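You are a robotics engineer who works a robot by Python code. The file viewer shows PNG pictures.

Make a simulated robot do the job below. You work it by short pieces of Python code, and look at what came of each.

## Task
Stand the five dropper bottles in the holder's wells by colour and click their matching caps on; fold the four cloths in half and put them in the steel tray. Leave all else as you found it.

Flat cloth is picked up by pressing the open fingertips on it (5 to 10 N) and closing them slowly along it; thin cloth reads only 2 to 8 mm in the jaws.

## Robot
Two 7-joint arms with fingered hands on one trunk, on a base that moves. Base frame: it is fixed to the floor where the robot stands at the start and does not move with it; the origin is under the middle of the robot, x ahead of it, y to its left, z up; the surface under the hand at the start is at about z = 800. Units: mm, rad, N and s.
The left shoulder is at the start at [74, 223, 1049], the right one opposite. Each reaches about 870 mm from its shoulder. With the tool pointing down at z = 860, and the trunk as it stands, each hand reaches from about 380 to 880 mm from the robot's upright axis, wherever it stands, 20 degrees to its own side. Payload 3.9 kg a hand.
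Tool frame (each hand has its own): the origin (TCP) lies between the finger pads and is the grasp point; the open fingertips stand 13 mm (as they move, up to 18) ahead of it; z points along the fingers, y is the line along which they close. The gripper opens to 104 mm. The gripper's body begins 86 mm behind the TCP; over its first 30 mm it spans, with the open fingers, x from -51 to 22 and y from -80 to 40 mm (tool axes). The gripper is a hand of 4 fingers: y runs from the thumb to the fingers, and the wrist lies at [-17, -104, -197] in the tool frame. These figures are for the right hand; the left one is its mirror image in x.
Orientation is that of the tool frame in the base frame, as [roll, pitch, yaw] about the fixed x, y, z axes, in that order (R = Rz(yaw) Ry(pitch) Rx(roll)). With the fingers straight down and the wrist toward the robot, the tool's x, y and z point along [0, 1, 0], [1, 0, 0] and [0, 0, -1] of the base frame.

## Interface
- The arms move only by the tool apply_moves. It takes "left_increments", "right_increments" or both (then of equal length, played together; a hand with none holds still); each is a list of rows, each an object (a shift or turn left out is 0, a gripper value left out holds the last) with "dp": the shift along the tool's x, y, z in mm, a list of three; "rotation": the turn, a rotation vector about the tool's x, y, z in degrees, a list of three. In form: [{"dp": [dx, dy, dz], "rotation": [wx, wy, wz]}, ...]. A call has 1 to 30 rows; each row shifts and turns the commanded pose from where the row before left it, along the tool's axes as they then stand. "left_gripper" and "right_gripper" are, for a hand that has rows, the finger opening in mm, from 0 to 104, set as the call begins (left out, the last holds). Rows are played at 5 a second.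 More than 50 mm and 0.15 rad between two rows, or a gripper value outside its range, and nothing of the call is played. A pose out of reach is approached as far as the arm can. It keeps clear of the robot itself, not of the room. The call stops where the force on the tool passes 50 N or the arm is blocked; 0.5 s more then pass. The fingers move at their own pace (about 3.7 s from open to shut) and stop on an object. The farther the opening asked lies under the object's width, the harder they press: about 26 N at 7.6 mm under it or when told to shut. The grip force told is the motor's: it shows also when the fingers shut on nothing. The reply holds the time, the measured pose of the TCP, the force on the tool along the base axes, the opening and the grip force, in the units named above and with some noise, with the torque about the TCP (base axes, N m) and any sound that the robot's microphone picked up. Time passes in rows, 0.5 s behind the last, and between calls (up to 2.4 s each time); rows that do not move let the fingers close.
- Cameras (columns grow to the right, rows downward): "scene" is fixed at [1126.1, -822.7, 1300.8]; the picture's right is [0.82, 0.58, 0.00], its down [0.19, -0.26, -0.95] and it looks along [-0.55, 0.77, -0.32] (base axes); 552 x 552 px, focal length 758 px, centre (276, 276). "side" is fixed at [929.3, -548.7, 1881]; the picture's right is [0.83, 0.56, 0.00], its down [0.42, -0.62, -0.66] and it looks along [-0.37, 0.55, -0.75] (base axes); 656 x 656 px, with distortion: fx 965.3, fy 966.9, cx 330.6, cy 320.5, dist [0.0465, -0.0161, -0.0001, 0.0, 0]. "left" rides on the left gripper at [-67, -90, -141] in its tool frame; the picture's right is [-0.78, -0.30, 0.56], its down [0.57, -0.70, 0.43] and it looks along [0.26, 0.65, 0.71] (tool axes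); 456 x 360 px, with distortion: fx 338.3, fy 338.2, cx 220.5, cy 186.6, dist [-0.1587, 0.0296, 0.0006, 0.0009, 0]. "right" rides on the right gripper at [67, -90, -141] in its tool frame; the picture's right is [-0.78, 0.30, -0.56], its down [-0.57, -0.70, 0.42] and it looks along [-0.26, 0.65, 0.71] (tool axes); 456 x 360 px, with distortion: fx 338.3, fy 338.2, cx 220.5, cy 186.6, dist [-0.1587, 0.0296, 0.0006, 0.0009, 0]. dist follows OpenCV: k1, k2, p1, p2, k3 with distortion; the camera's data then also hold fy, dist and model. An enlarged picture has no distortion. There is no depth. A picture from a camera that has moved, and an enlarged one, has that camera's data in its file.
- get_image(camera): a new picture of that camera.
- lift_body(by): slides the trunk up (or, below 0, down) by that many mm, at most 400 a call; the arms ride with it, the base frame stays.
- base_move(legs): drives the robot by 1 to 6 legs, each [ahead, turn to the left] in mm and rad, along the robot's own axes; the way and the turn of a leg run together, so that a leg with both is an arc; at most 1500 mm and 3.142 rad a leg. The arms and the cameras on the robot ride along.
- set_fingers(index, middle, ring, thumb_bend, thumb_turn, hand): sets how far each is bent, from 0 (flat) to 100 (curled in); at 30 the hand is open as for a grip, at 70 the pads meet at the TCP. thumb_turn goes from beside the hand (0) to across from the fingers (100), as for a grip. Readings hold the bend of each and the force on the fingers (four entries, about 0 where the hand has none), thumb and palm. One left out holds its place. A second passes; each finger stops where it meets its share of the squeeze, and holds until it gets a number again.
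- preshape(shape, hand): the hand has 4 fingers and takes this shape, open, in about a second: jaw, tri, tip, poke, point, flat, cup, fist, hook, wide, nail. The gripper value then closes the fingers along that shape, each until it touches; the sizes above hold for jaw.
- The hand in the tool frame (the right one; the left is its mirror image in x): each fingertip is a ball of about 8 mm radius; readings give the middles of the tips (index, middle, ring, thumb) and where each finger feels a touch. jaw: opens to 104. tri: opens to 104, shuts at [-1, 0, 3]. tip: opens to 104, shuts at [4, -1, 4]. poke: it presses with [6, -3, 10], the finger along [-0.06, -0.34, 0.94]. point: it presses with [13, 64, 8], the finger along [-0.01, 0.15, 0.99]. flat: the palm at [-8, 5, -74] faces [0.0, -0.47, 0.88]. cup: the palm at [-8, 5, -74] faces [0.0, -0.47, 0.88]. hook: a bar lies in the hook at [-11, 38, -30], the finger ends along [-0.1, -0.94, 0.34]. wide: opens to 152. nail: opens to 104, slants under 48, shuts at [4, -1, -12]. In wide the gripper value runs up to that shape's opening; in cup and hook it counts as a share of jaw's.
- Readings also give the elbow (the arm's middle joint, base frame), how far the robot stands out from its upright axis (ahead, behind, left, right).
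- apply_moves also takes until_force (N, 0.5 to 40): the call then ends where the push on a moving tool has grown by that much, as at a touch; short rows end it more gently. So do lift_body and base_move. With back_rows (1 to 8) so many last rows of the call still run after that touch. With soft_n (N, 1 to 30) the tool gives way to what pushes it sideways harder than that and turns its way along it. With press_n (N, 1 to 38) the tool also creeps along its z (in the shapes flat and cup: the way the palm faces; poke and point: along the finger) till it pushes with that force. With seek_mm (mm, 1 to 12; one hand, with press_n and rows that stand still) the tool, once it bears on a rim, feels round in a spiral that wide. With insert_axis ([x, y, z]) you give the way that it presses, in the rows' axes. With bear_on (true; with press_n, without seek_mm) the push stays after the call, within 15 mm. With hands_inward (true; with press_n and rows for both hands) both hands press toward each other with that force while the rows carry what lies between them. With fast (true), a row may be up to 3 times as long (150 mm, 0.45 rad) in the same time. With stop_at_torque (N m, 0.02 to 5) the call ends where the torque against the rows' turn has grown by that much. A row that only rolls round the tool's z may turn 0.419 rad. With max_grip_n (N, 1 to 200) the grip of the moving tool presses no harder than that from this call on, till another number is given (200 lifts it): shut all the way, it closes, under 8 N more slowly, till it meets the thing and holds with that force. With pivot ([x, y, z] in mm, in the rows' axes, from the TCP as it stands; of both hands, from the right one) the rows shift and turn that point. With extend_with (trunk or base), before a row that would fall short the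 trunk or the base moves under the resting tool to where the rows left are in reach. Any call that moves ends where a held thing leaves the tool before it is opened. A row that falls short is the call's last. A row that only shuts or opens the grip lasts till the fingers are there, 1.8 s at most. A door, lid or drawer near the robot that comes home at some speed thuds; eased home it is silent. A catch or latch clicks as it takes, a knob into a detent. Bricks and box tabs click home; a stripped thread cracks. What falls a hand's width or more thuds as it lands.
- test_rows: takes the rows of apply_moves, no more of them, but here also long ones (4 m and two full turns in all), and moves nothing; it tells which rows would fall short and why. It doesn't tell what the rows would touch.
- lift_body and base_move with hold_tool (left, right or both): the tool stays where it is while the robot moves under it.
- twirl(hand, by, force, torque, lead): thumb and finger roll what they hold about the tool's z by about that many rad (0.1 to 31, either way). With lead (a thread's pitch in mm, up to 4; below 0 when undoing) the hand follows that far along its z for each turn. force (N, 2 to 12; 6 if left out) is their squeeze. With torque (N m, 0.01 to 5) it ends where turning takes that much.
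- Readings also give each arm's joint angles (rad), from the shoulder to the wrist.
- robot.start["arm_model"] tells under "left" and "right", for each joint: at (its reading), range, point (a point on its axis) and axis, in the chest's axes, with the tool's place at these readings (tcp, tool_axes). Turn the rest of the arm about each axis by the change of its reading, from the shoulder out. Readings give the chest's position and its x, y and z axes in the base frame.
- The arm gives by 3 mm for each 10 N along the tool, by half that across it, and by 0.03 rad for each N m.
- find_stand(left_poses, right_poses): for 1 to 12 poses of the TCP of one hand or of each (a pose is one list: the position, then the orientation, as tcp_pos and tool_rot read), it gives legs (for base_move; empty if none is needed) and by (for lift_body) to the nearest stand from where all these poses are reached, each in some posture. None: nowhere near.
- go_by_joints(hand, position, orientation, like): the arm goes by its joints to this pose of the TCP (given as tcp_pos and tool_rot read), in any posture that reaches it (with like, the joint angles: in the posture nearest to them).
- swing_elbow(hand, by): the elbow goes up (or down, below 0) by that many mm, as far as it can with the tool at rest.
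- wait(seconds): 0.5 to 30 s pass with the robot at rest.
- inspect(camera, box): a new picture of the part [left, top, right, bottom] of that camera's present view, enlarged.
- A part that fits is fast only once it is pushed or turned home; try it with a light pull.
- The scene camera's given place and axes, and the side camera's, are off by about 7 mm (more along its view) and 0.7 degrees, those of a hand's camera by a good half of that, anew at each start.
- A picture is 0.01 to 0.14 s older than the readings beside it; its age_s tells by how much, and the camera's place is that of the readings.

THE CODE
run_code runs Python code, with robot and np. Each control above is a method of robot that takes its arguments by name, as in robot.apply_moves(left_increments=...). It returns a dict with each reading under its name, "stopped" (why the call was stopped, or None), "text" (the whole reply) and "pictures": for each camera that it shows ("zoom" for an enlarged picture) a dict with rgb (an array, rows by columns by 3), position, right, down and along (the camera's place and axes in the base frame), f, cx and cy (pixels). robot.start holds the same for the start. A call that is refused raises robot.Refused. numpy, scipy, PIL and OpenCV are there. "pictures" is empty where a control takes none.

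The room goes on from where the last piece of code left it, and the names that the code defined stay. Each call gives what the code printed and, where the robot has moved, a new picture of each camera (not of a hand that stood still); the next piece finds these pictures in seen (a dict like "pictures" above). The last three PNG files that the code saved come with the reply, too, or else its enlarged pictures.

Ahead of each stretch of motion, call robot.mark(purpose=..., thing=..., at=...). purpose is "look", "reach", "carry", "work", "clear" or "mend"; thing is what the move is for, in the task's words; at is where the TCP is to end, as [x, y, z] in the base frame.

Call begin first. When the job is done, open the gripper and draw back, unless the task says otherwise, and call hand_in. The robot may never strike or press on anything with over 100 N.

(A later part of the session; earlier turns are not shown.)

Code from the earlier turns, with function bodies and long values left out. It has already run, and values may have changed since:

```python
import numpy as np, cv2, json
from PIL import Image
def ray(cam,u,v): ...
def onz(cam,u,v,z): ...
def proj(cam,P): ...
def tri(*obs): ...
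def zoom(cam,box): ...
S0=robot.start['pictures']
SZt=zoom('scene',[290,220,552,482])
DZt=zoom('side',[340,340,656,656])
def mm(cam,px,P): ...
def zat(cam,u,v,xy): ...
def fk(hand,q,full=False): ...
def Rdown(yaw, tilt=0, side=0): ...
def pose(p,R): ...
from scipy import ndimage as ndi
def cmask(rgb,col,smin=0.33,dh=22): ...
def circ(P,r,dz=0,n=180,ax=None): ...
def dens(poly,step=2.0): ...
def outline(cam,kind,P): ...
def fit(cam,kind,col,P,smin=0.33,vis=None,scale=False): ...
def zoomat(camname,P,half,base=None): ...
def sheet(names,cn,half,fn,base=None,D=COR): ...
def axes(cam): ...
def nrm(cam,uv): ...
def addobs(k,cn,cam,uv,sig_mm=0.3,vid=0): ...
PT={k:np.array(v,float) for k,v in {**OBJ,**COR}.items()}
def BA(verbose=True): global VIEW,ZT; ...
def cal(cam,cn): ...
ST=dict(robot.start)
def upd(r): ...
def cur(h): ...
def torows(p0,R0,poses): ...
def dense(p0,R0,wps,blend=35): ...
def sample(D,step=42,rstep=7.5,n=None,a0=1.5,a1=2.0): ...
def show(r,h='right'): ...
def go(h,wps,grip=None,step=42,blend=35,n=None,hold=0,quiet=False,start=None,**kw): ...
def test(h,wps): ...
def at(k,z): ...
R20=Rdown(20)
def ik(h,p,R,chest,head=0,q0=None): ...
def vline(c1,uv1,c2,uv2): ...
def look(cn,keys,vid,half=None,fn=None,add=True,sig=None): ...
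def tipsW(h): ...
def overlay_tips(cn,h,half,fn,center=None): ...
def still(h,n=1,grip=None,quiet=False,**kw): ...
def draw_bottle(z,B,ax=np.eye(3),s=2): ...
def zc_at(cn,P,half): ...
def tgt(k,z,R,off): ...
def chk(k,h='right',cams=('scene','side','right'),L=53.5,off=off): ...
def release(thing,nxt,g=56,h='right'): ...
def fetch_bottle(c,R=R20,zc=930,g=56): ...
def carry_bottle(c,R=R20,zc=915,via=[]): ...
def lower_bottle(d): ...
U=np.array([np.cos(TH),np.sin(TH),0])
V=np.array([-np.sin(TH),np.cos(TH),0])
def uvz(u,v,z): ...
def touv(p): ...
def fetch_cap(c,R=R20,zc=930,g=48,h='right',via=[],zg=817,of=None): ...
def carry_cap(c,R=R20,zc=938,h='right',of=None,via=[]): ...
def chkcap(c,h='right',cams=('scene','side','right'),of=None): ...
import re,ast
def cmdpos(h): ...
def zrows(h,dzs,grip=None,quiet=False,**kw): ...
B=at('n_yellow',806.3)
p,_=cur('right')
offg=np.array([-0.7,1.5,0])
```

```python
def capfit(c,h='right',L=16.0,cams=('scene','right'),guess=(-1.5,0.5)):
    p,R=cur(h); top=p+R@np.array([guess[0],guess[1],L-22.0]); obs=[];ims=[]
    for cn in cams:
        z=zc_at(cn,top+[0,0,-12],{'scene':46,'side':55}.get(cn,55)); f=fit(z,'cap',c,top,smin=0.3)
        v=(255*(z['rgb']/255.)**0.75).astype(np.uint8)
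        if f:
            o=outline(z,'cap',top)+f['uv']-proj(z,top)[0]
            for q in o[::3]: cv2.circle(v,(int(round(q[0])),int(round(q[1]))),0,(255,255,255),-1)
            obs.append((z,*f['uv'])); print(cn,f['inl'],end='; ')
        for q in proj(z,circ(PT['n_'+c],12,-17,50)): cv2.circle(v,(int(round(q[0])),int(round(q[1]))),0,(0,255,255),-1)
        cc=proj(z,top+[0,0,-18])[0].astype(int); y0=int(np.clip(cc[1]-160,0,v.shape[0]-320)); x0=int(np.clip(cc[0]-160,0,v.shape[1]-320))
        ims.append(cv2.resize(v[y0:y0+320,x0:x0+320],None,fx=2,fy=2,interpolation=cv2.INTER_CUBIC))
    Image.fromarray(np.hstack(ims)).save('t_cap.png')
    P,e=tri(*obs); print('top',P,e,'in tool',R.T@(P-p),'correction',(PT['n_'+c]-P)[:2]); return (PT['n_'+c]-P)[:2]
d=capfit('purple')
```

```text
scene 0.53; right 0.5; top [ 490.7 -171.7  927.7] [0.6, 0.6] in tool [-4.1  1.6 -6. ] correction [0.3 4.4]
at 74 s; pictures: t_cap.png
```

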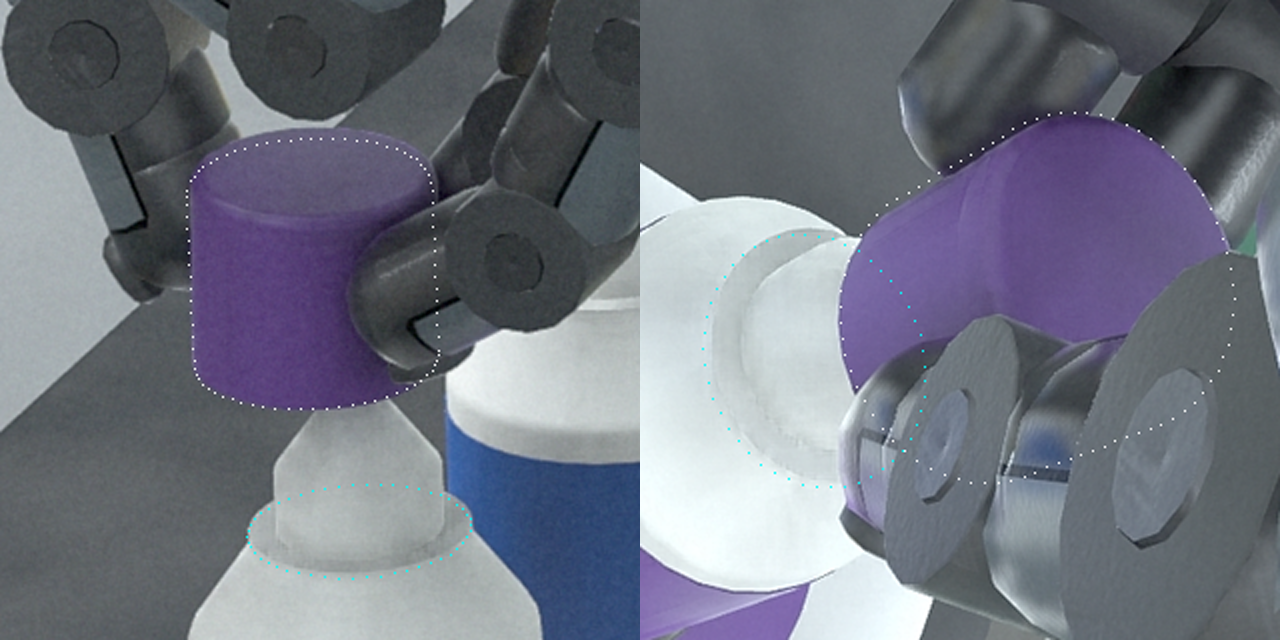

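```python
CAPH=22.3
def press_cap(c,d,h='right',R=R20,F=28):
    p,_=cur(h); q=p+[d[0],d[1],0]
    robot.mark(purpose='work',thing=c+' cap',at=[q[0],q[1],900.])
    r1=go(h,[([q[0],q[1],918],R),([q[0],q[1],901],R)],step=5,blend=2)
    r=still(h,7,press_n=F)
    return 'snap' in r['text']+r1['text']
print(press_cap('purple',(1.6,4.4)))
B=at('n_purple',806.3); Image.fromarray(draw_bottle(zc_at('scene',B+[0,0,60],46),B)).save('t1.png')
```

```text
right t 75.7 tcp [ 489.6 -163.9  902.3] yaw 19.9 z [0.003, 0.003, -1.0] F [-0.1, 0.2, 2.1] gap 14.7 grip 26.1 | stop: None
   > right joints allow a turn about the tool's z of: [2.618, -1.92]
right t 77.3 tcp [ 488.9 -163.   898.4] yaw 19.8 z [0.022, 0.005, -1.0] F [-2.1, -1.8, 26.1] gap 15.4 grip 26.3 | stop: None
   > right joints allow a turn about the tool's z of: [2.618, -1.92]
   > heard: snap
True
at 77 s; pictures: scene, right, left, side, t1.png
```

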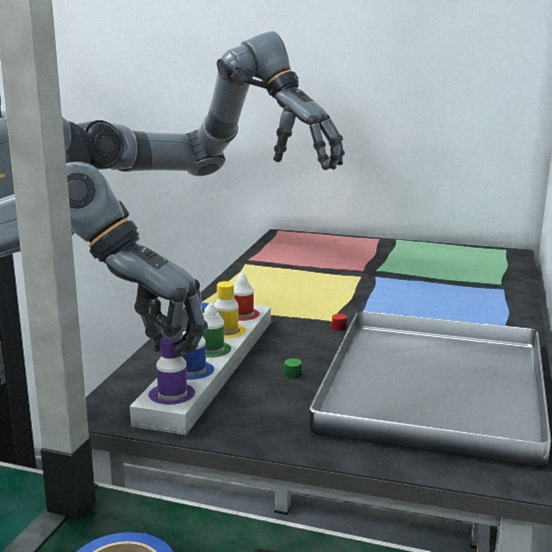

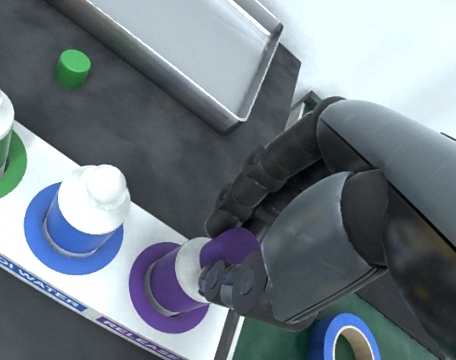

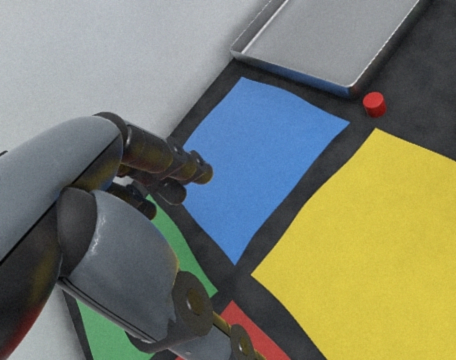

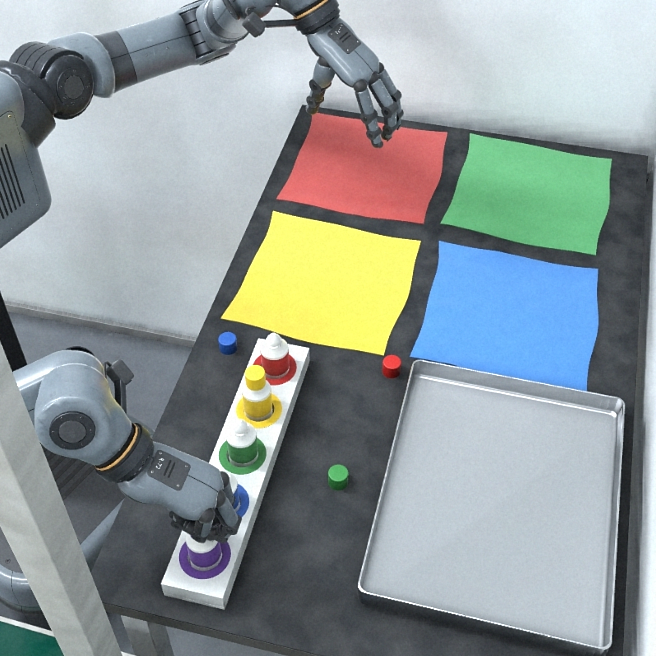

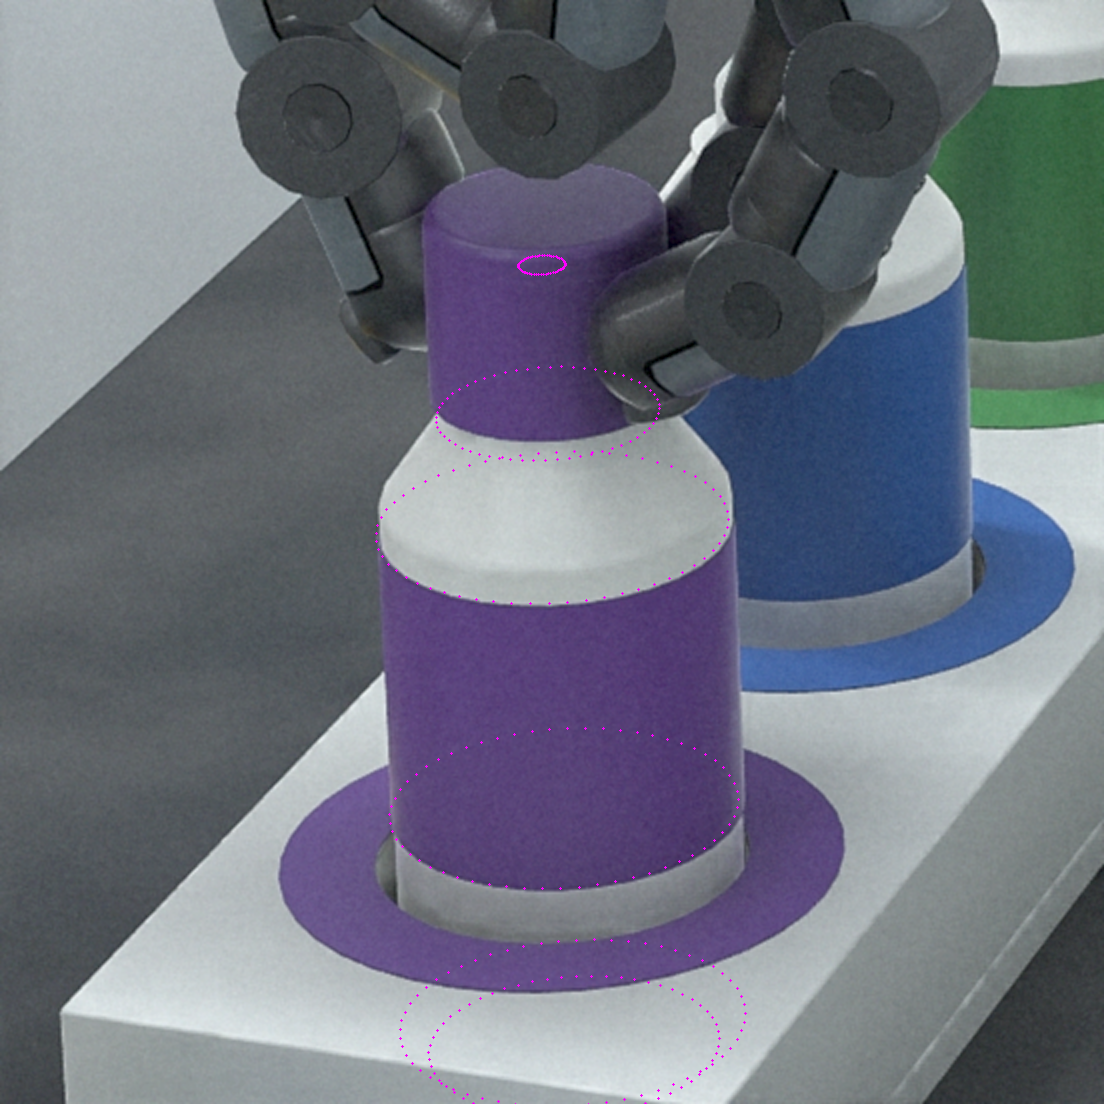

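```python
def ease_release(c,h='right',g=44):
    p,_=cur(h); dz=p[2]+1.0-cmdpos(h)[2]
    robot.mark(purpose='clear',thing=c+' cap',at=(p+[0,0,35]).tolist())
    zrows(h,[-dz/2,-dz/2],quiet=True); still(h,1,grip=g,quiet=True)
ease_release('purple')
offg=np.array([-1.2,1.0,0]); offc=np.array([-1.8,1.5,0])
fetch_cap('green',zc=932,g=44,of=offg)
r=still('right',1,grip=0,max_grip_n=26); print(ST['right_fingertips'],ST['right_finger forces'])
if 12<ST['right_finger_gap']<22:
    carry_cap('green'); d=capfit('green',L=17)
```

```text
right t 82.1 tcp [553.3  22.9 817.2] yaw 20.3 z [0.002, 0.004, -1.0] F [0.2, 0.3, 0.2] gap 44.8 grip 0.1 | stop: None
   > right joints allow a turn about the tool's z of: [1.222, -1.047]
right t 84.2 tcp [553.3  23.3 817.5] yaw 20.3 z [0.004, 0.005, -1.0] F [0.2, 0.3, 0.3] gap 18.2 grip 20.7 | stop: None
   > right joints allow a turn about the tool's z of: [1.222, -1.047]
[[7.9, 16.7, 3.8], [-11.8, 17.3, 3.2], [-30.5, -6.7, -59.9], [0.3, -16.3, 2.0]] [9.1, 10.2, 0.0, 0.0, 17.9, 0.1]
right t 86.3 tcp [438.9 -26.2 922.4] yaw 19.8 z [-0.0, -0.004, -1.0] F [0.2, 0.3, -0.1] gap 16.1 grip 25.9 | stop: None
   > right joints allow a turn about the tool's z of: [2.443, -2.269]
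scene 0.59; right 0.54; top [442.7 -27.7 927.5] [0.1, 0.1] in tool [-2.7  3.  -5.1] correction [-2.1 -0.1]
at 86 s; pictures: scene, right, left, side, t_cap.png
```

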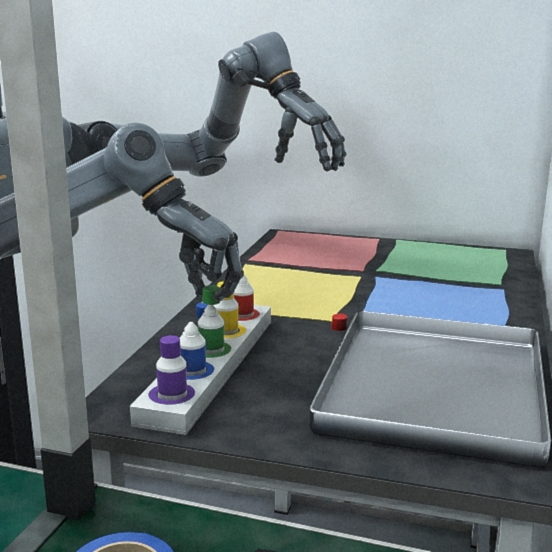

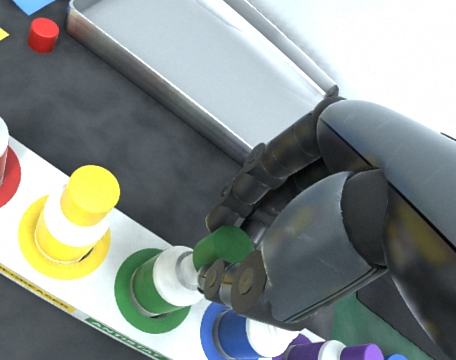

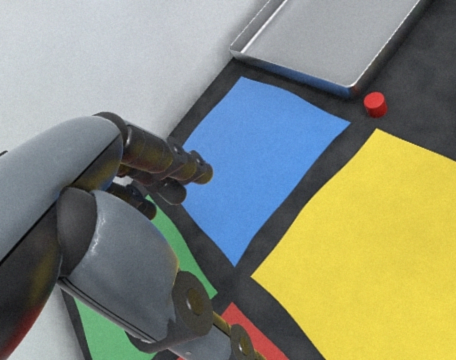

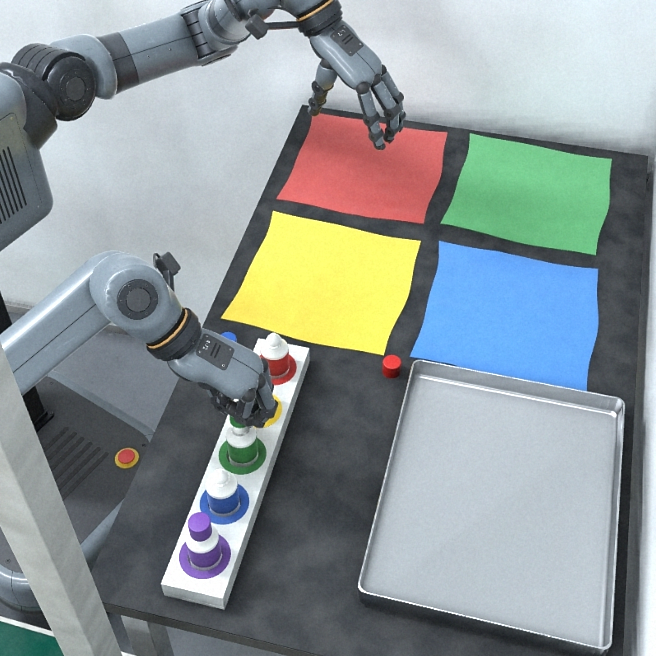

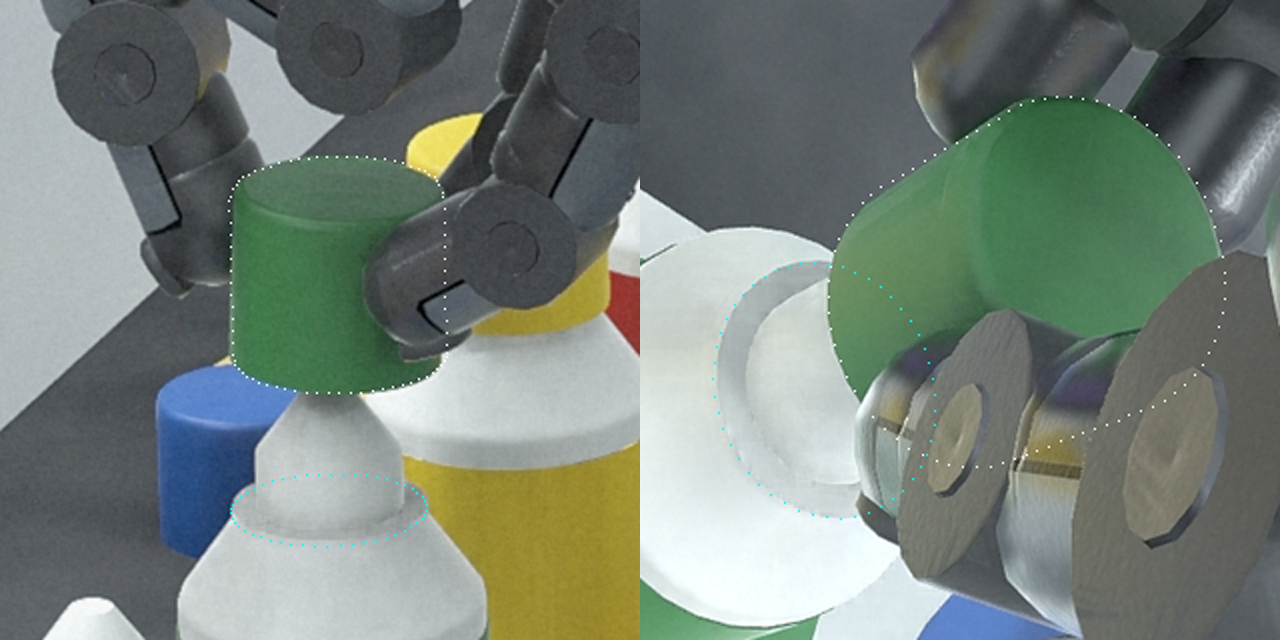

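```python
if press_cap('green',(-1.8,0.0)):
    p,R=cur('right')
    t=test('right',[(p+[0,0,50],R20),(at('c_blue',950),Rdown(65)),(at('c_blue',835),Rdown(65))]); print(t)
    if 'short' not in t:
        ease_release('green')
        fetch_cap('blue',R=Rdown(65),zc=935,g=44,of=offg)
        o2=look('right',['c_blue'],7,add=False)
```

```text
right t 87.8 tcp [437.2 -26.2 904.2] yaw 20.1 z [-0.002, 0.001, -1.0] F [0.2, -0.5, 5.3] gap 16.1 grip 26.0 | stop: None
   > right joints allow a turn about the tool's z of: [2.618, -2.443]
right t 89.4 tcp [437.3 -25.7 901.4] yaw 20.0 z [0.019, 0.007, -1.0] F [0.5, -2.8, 27.4] gap 17.1 grip 26.7 | stop: None
   > right joints allow a turn about the tool's z of: [2.618, -2.443]
   > heard: snap
every row is in reach
right fingertips at the last pose, as now bent (base frame): [[294.0, 136.0, 816.0], [311.0, 129.0, 816.0], [322.0, 103.0, 883.0], [288.0, 104.0, 818.0]]
right t 94.7 tcp [294.7 119.8 817.6] yaw 65.2 z [-0.003, 0.005, -1.0] F [0.2, 0.3, 0.0] gap 44.4 grip 0.1 | stop: None
   > right joints allow a turn about the tool's z of: [2.443, -3.316]
c_blue right 0.76 shift on plane [0.3 0.8]
at 95 s; pictures: scene, right, side, look_right.png
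```

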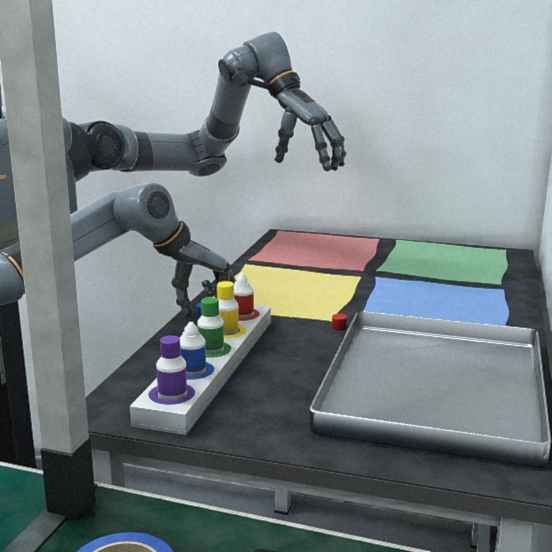

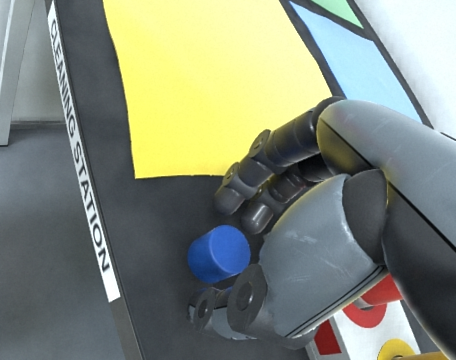

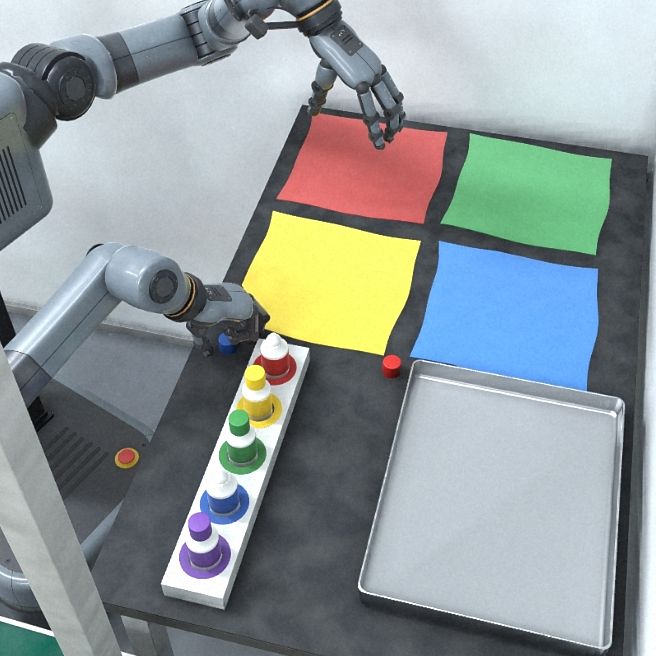

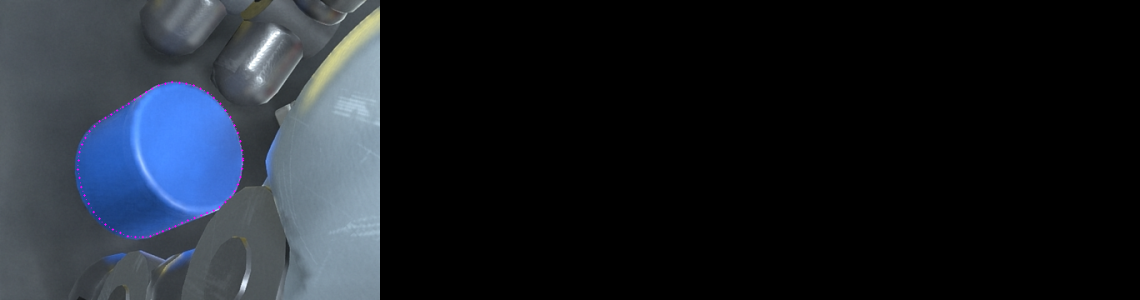

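```python
RW=cal(robot.get_image(camera='right')['pictures']['right'],'right')
r=still('right',1,grip=0,max_grip_n=26); print(ST['right_fingertips'],ST['right_finger forces'])
if 12<ST['right_finger_gap']<22:
    offc=np.array([-2.2,2.2,0])
    p,R=cur('right'); T=tgt('n_blue',922,R20,offc)
    robot.mark(purpose='carry',thing='blue cap',at=[T[0],T[1],903.])
    go('right',[([p[0],p[1],944],R),([T[0],T[1],944],R20),(T,R20)],blend=25)
    d=capfit('blue',L=17)
```

```text
right t 96.8 tcp [294.8 119.9 817.4] yaw 65.1 z [-0.003, 0.005, -1.0] F [0.2, 0.2, 0.1] gap 17.1 grip 26.2 | stop: None
   > right joints allow a turn about the tool's z of: [2.443, -3.316]
[[7.6, 15.7, 3.1], [-10.8, 13.2, 2.7], [-30.4, -7.2, -60.6], [-0.1, -16.6, 2.2]] [12.1, 11.7, 0.1, 0.0, 22.4, 0.1]
right t 99.6 tcp [462.5 -97.5 923.4] yaw 19.9 z [0.005, -0.003, -1.0] F [0.2, 0.5, -0.1] gap 16.8 grip 25.9 | stop: None
   > right joints allow a turn about the tool's z of: [2.618, -2.094]
scene 0.79; right 0.7; top [463.8 -96.1 930. ] [0.5, 0.5] in tool [ 0.8  1.7 -6.6] correction [ 1.7 -2.3]
at 100 s; pictures: scene, right, side, t_cap.png
```

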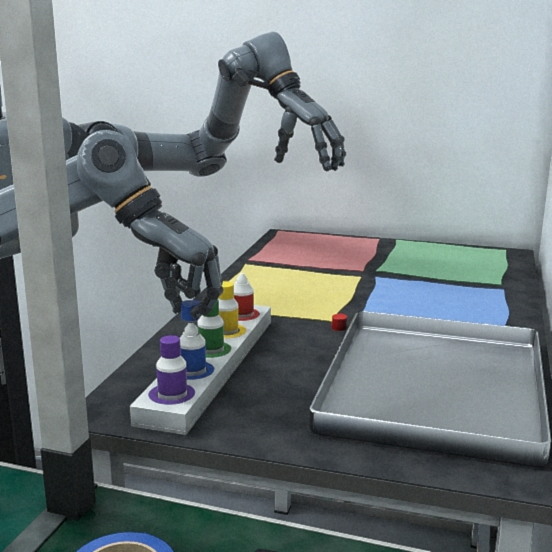

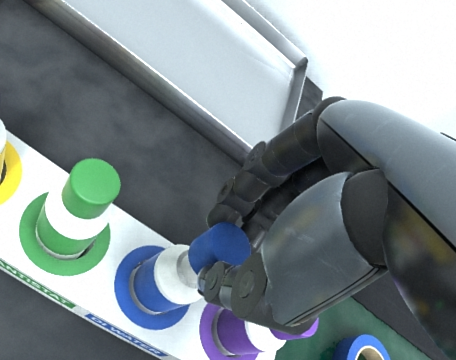

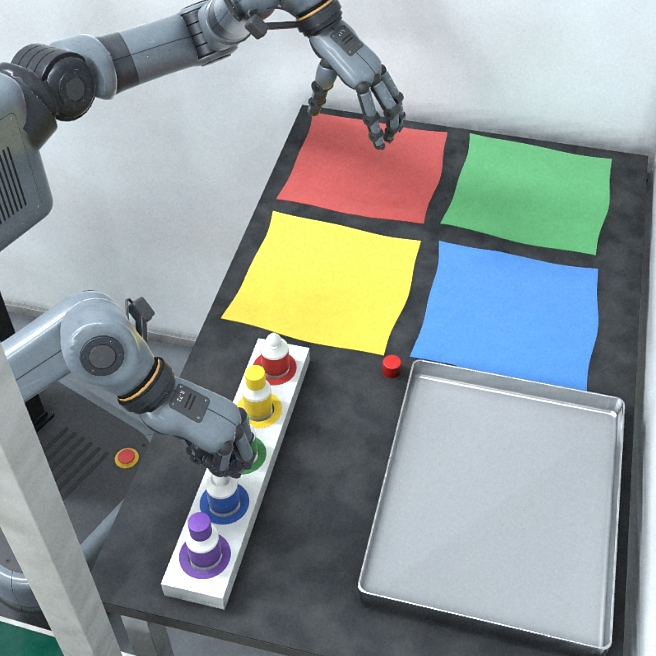

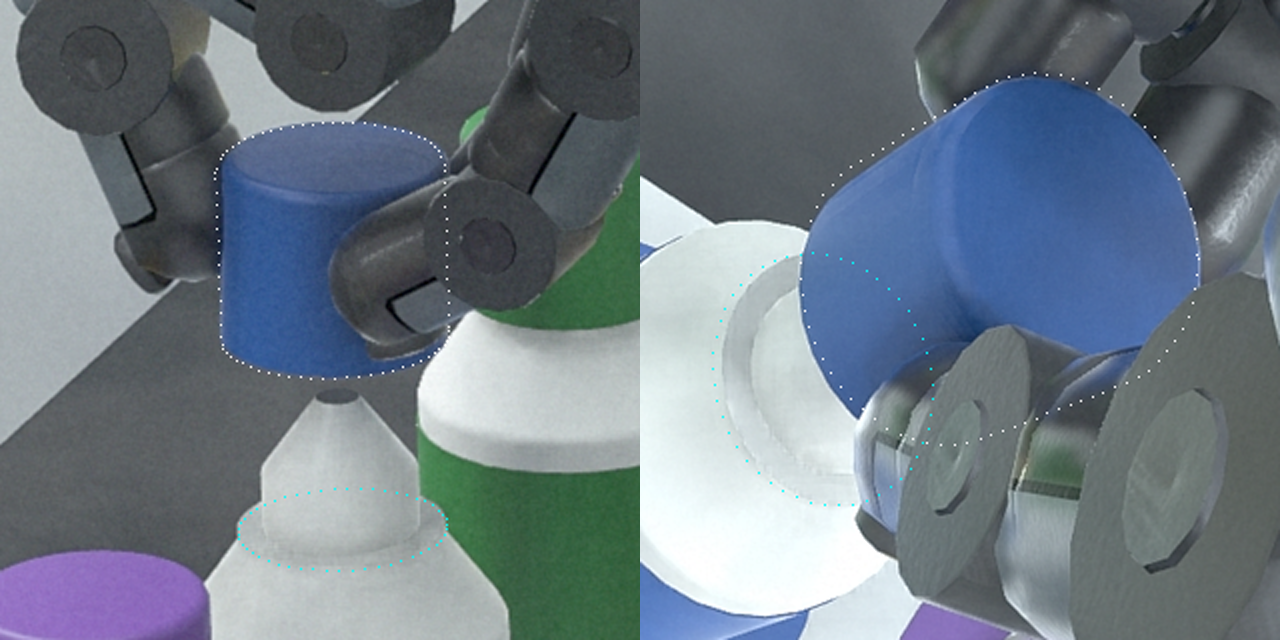

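```python
print(press_cap('blue',(1.9,-2.2)))
cd=cal(S0['side'],'side'); cs=cal(S0['scene'],'scene')
print('wall foot (right cam)',[touv(onz(RW,*p,0)) for p in ((12,128),(55,123))])
print('wall foot (side)',[touv(onz(cd,*p,0)) for p in ((20,316),(60,324),(180,347))])
print('table',[touv(onz(cd,*p,ZT)) for p in ((303,105),(648,156),(625,650),(95,570),(200,335))])
W1=cal(zoom('side',[0,280,220,640]),'side')
W2=cal(zoom('scene',[0,200,300,552]),'scene')
W3=cal(zoom('scene',[400,100,552,300]),'scene')
```

```text
right t 101.3 tcp [464.5 -99.9 902.4] yaw 19.9 z [0.002, 0.006, -1.0] F [-0.1, -0.3, 3.4] gap 17.1 grip 26.5 | stop: None
   > right joints allow a turn about the tool's z of: [2.618, -2.094]
right t 102.8 tcp [464.9 -99.9 899.1] yaw 19.8 z [0.022, 0.01, -1.0] F [0.9, -2.1, 26.7] gap 18.2 grip 25.4 | stop: None
   > right joints allow a turn about the tool's z of: [2.793, -2.269]
   > heard: snap
True
wall foot (right cam) [array([356. , 633.5]), array([490.4, 651.5])]
wall foot (side) [array([-509.4,  607.1]), array([-397.4,  606.7]), array([-70.3, 609. ])]
table [array([271.2, 607.2]), array([897.4, 609.6]), array([ 900.5, -305.4]), array([ 273.4, -362. ]), array([271.8,  24.9])]
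at 103 s; pictures: scene, right, left, side, 336_zoom.png, 337_zoom.png, 338_zoom.png
```

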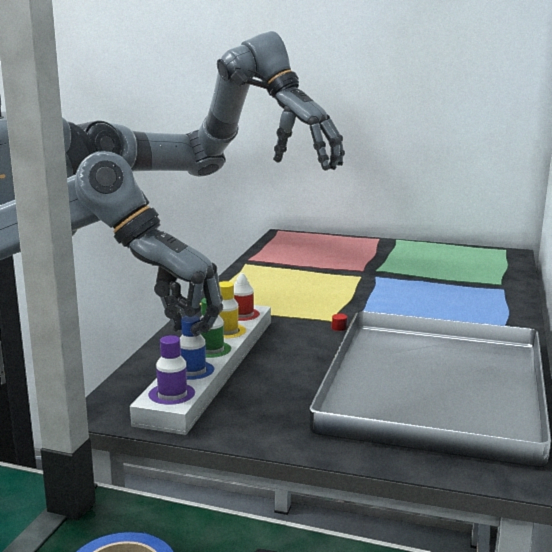

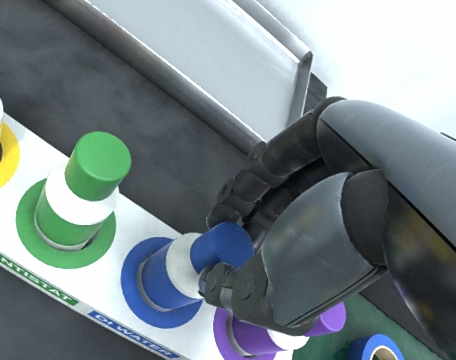

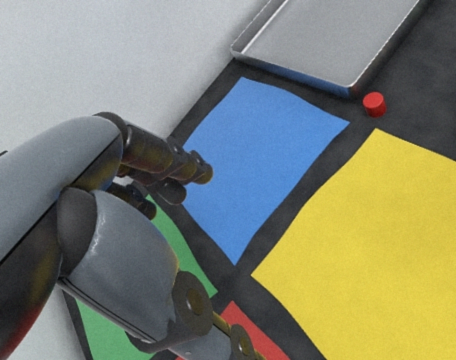

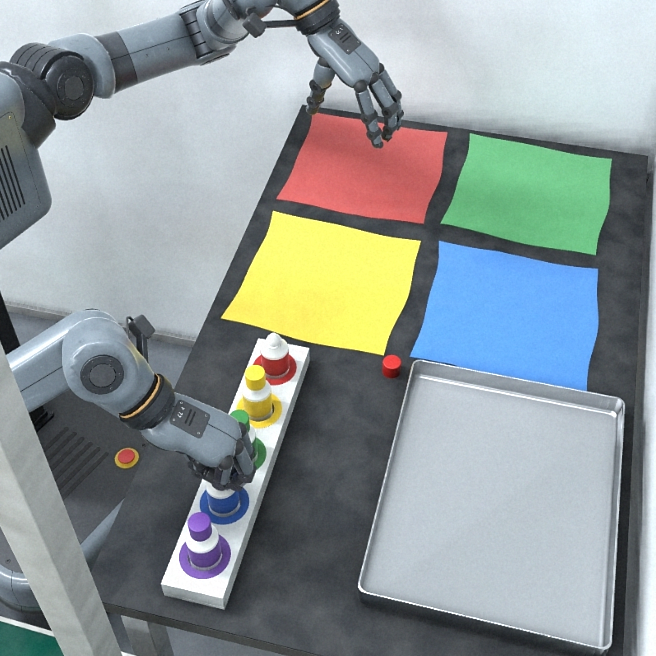

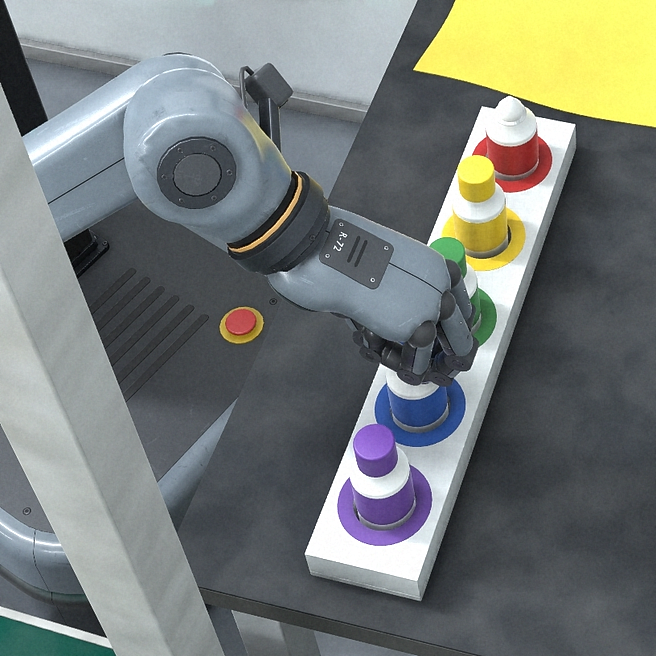

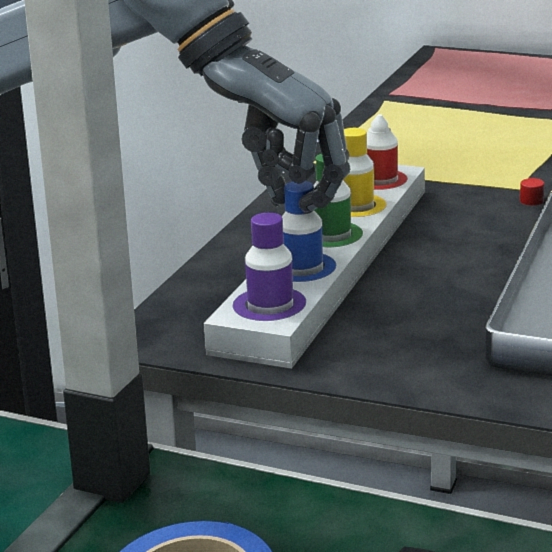

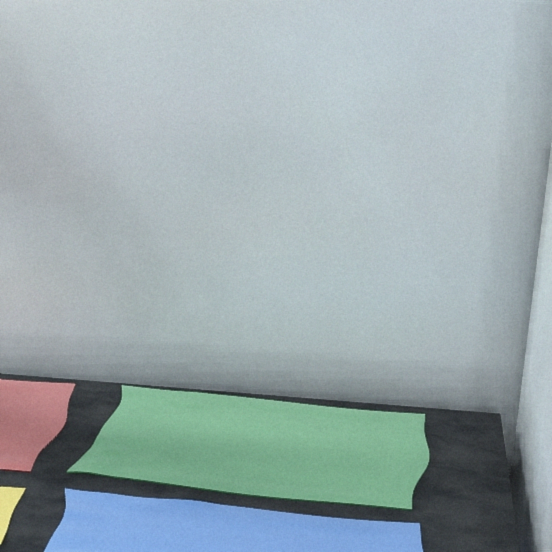

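```python
W1=cal(zoom('side',[10,270,200,380]),'side')
W2=cal(zoom('side',[560,100,656,260]),'side')
Image.fromarray(cv2.resize(RW['rgb'][0:200,0:120],None,fx=4,fy=4,interpolation=cv2.INTER_CUBIC)).save('t1.png')
Image.fromarray(W1['rgb']).save('t2.png');Image.fromarray(W2['rgb']).save('t3.png')
```

```text
at 103 s; pictures: t1.png, t2.png, t3.png
```

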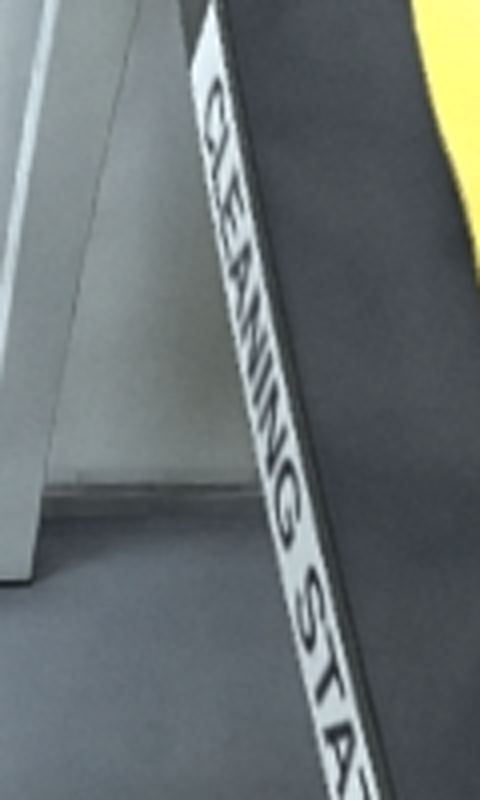

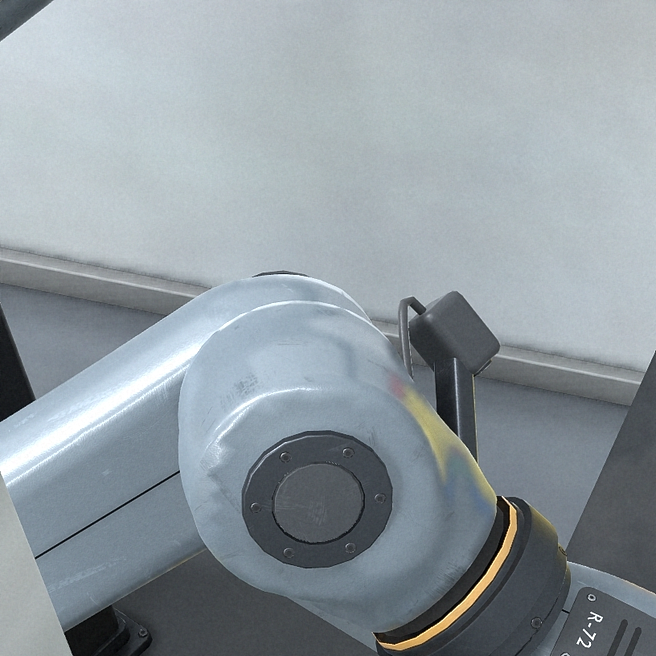

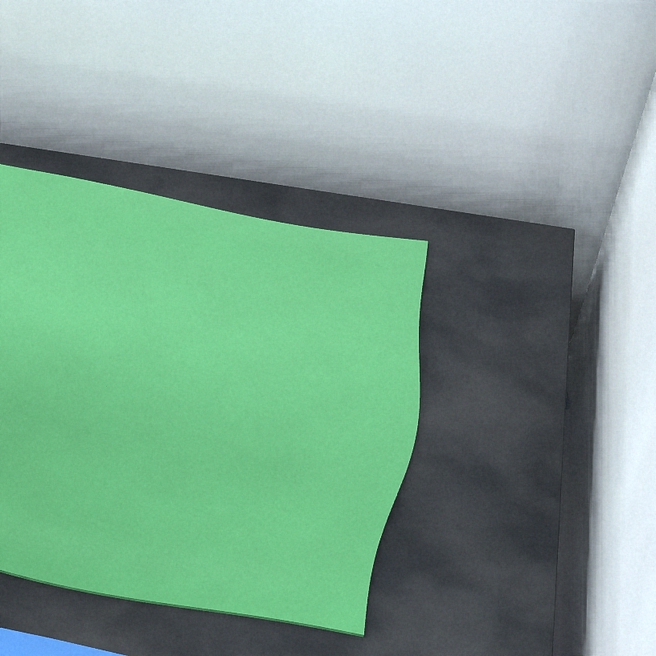

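```python
print('skirt foot',[touv(onz(W1,*p,0)) for p in ((5,284),(150,312),(500,382),(625,407))], [touv(onz(RW,*p,0)) for p in ((50/4,520/4),(260/4,518/4))])
for z in (40,50,60): print(z,'skirt top front',touv(onz(W1,560,369,z)),touv(onz(RW,150/4,497/4,z)),'wall',touv(onz(W1,560,358,z)),touv(onz(RW,150/4,486/4,z)))
print('corner',[touv(x) for x in vline(W2,(625,160),W3,(535,300))])
o,d=ray(W2,625,160); print([touv(o+d*t) for t in (1550,1600,1650)])
def topview(cn,z,u0=240,u1=930,v0=-400,v1=640,s=1.0,cam=None):
    cam=cam or cal(robot.get_image(camera=cn)['pictures'][cn],cn)
    us=np.arange(u1,u0,-1/s); vs=np.arange(v1,v0,-1/s); VV,UU=np.meshgrid(vs,us)
    P=UU[...,None]*U+VV[...,None]*V+[0,0,z]; m=proj(cam,P.reshape(-1,3)).reshape(*UU.shape,2).astype(np.float32)
    im=cv2.remap(cam['rgb'],m[...,0],m[...,1],cv2.INTER_CUBIC)
    return im,UU,VV
def gridded(im,UU,VV,g=50):
    im=im.copy(); s=1/abs(UU[1,0]-UU[0,0])
    for u in np.arange(np.ceil(UU.min()/g)*g,UU.max(),g):
        y=int(round((UU[0,0]-u)*s)); im[y,::4]=(255,255,255); cv2.putText(im,str(int(u)),(2,y-2),0,0.4,(255,0,255),1)
    for v in np.arange(np.ceil(VV.min()/g)*g,VV.max(),g):
        x=int(round((VV[0,0]-v)*s)); im[::4,x]=(255,255,255); cv2.putText(im,str(int(v)),(x+2,12),0,0.4,(255,0,255),1)
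    return im
im,UU,VV=topview('side',ZT+2); Image.fromarray(gridded(im,UU,VV)).save('t1.png')
CL={}
for c in ('yellow','blue','red','green'):
    m=cmask(im,c,0.3)&(VV>40); lab,n=ndi.label(m); k=np.bincount(lab[lab>0]).argmax(); m=lab==k
    pts=np.stack([UU[m],VV[m]],1).astype(np.float32); rect=cv2.minAreaRect(pts); CL[c]=pts
    print(c,pts.mean(0),m.sum()**.5,np.round(rect[1]),round(rect[2],1),pts.min(0),pts.max(0))
for p in ((155,42),(593,125),(560,641),(37,520),(98,270),(375,81),(577,380),(300,583)): print(touv(onz(cal(DZt,'side'),*p,832)),end=' ')
c1,c2=cal(DZt,'side'),cal(SZt,'scene')
print(tri((c1,47,521),(c2,50,402)),tri((c1,162,42),(c2,150,193)),tri((c1,583,122),(c2,515,229)))
```

```text
skirt foot [array([-536.5,  613.4]), array([-418.3,  614. ]), array([-139.3,  613.4]), array([-42.1, 613.2])] [array([356.7, 626.2]), array([518.8, 626. ])]
40 skirt top front [-84.3 604.9] [424.8 619.4] wall [-87.9 614.8] [426.2 629.4]
50 skirt top front [-80.1 597.1] [422.5 612.5] wall [-83.7 606.9] [423.8 622.5]
60 skirt top front [-75.9 589.3] [420.1 605.7] wall [-79.5 599.1] [421.4 615.6]
corner [array([917.9, 670.5]), array([917.9, 670.5])]
[array([878.3, 414.7]), array([884.5, 454.9]), array([890.8, 495.1])]
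yellow [424.7 179.2] 253.6178227175685 [260. 263.] 87.4 [290.  48.] [556. 314.]
blue [708.7 183. ] 252.35490880900255 [263. 255.] 0.0 [578.  56.] [841. 311.]
red [424.5 458.3] 246.41428530018302 [259. 260.] 90.0 [295. 333.] [555. 592.]
green [708.8 464.1] 252.98814201460115 [261. 262.] 86.6 [574. 332.] [839. 600.]
[590.6  29.7] [879.6  30.8] [ 879.  -325.1] [ 591.5 -325.8] [ 590.6 -156.4] [738.   32.5] [ 879.5 -162.1] [ 739.3 -326.6] (array([ 672.4, -102.4,  834.3]), [0.4, 0.4]) (array([549.5, 231.7, 833.3]), [0.4, 0.4]) (array([810.7, 325.1, 836.3]), [0.6, 0.6])
at 103 s; pictures: t1.png
```

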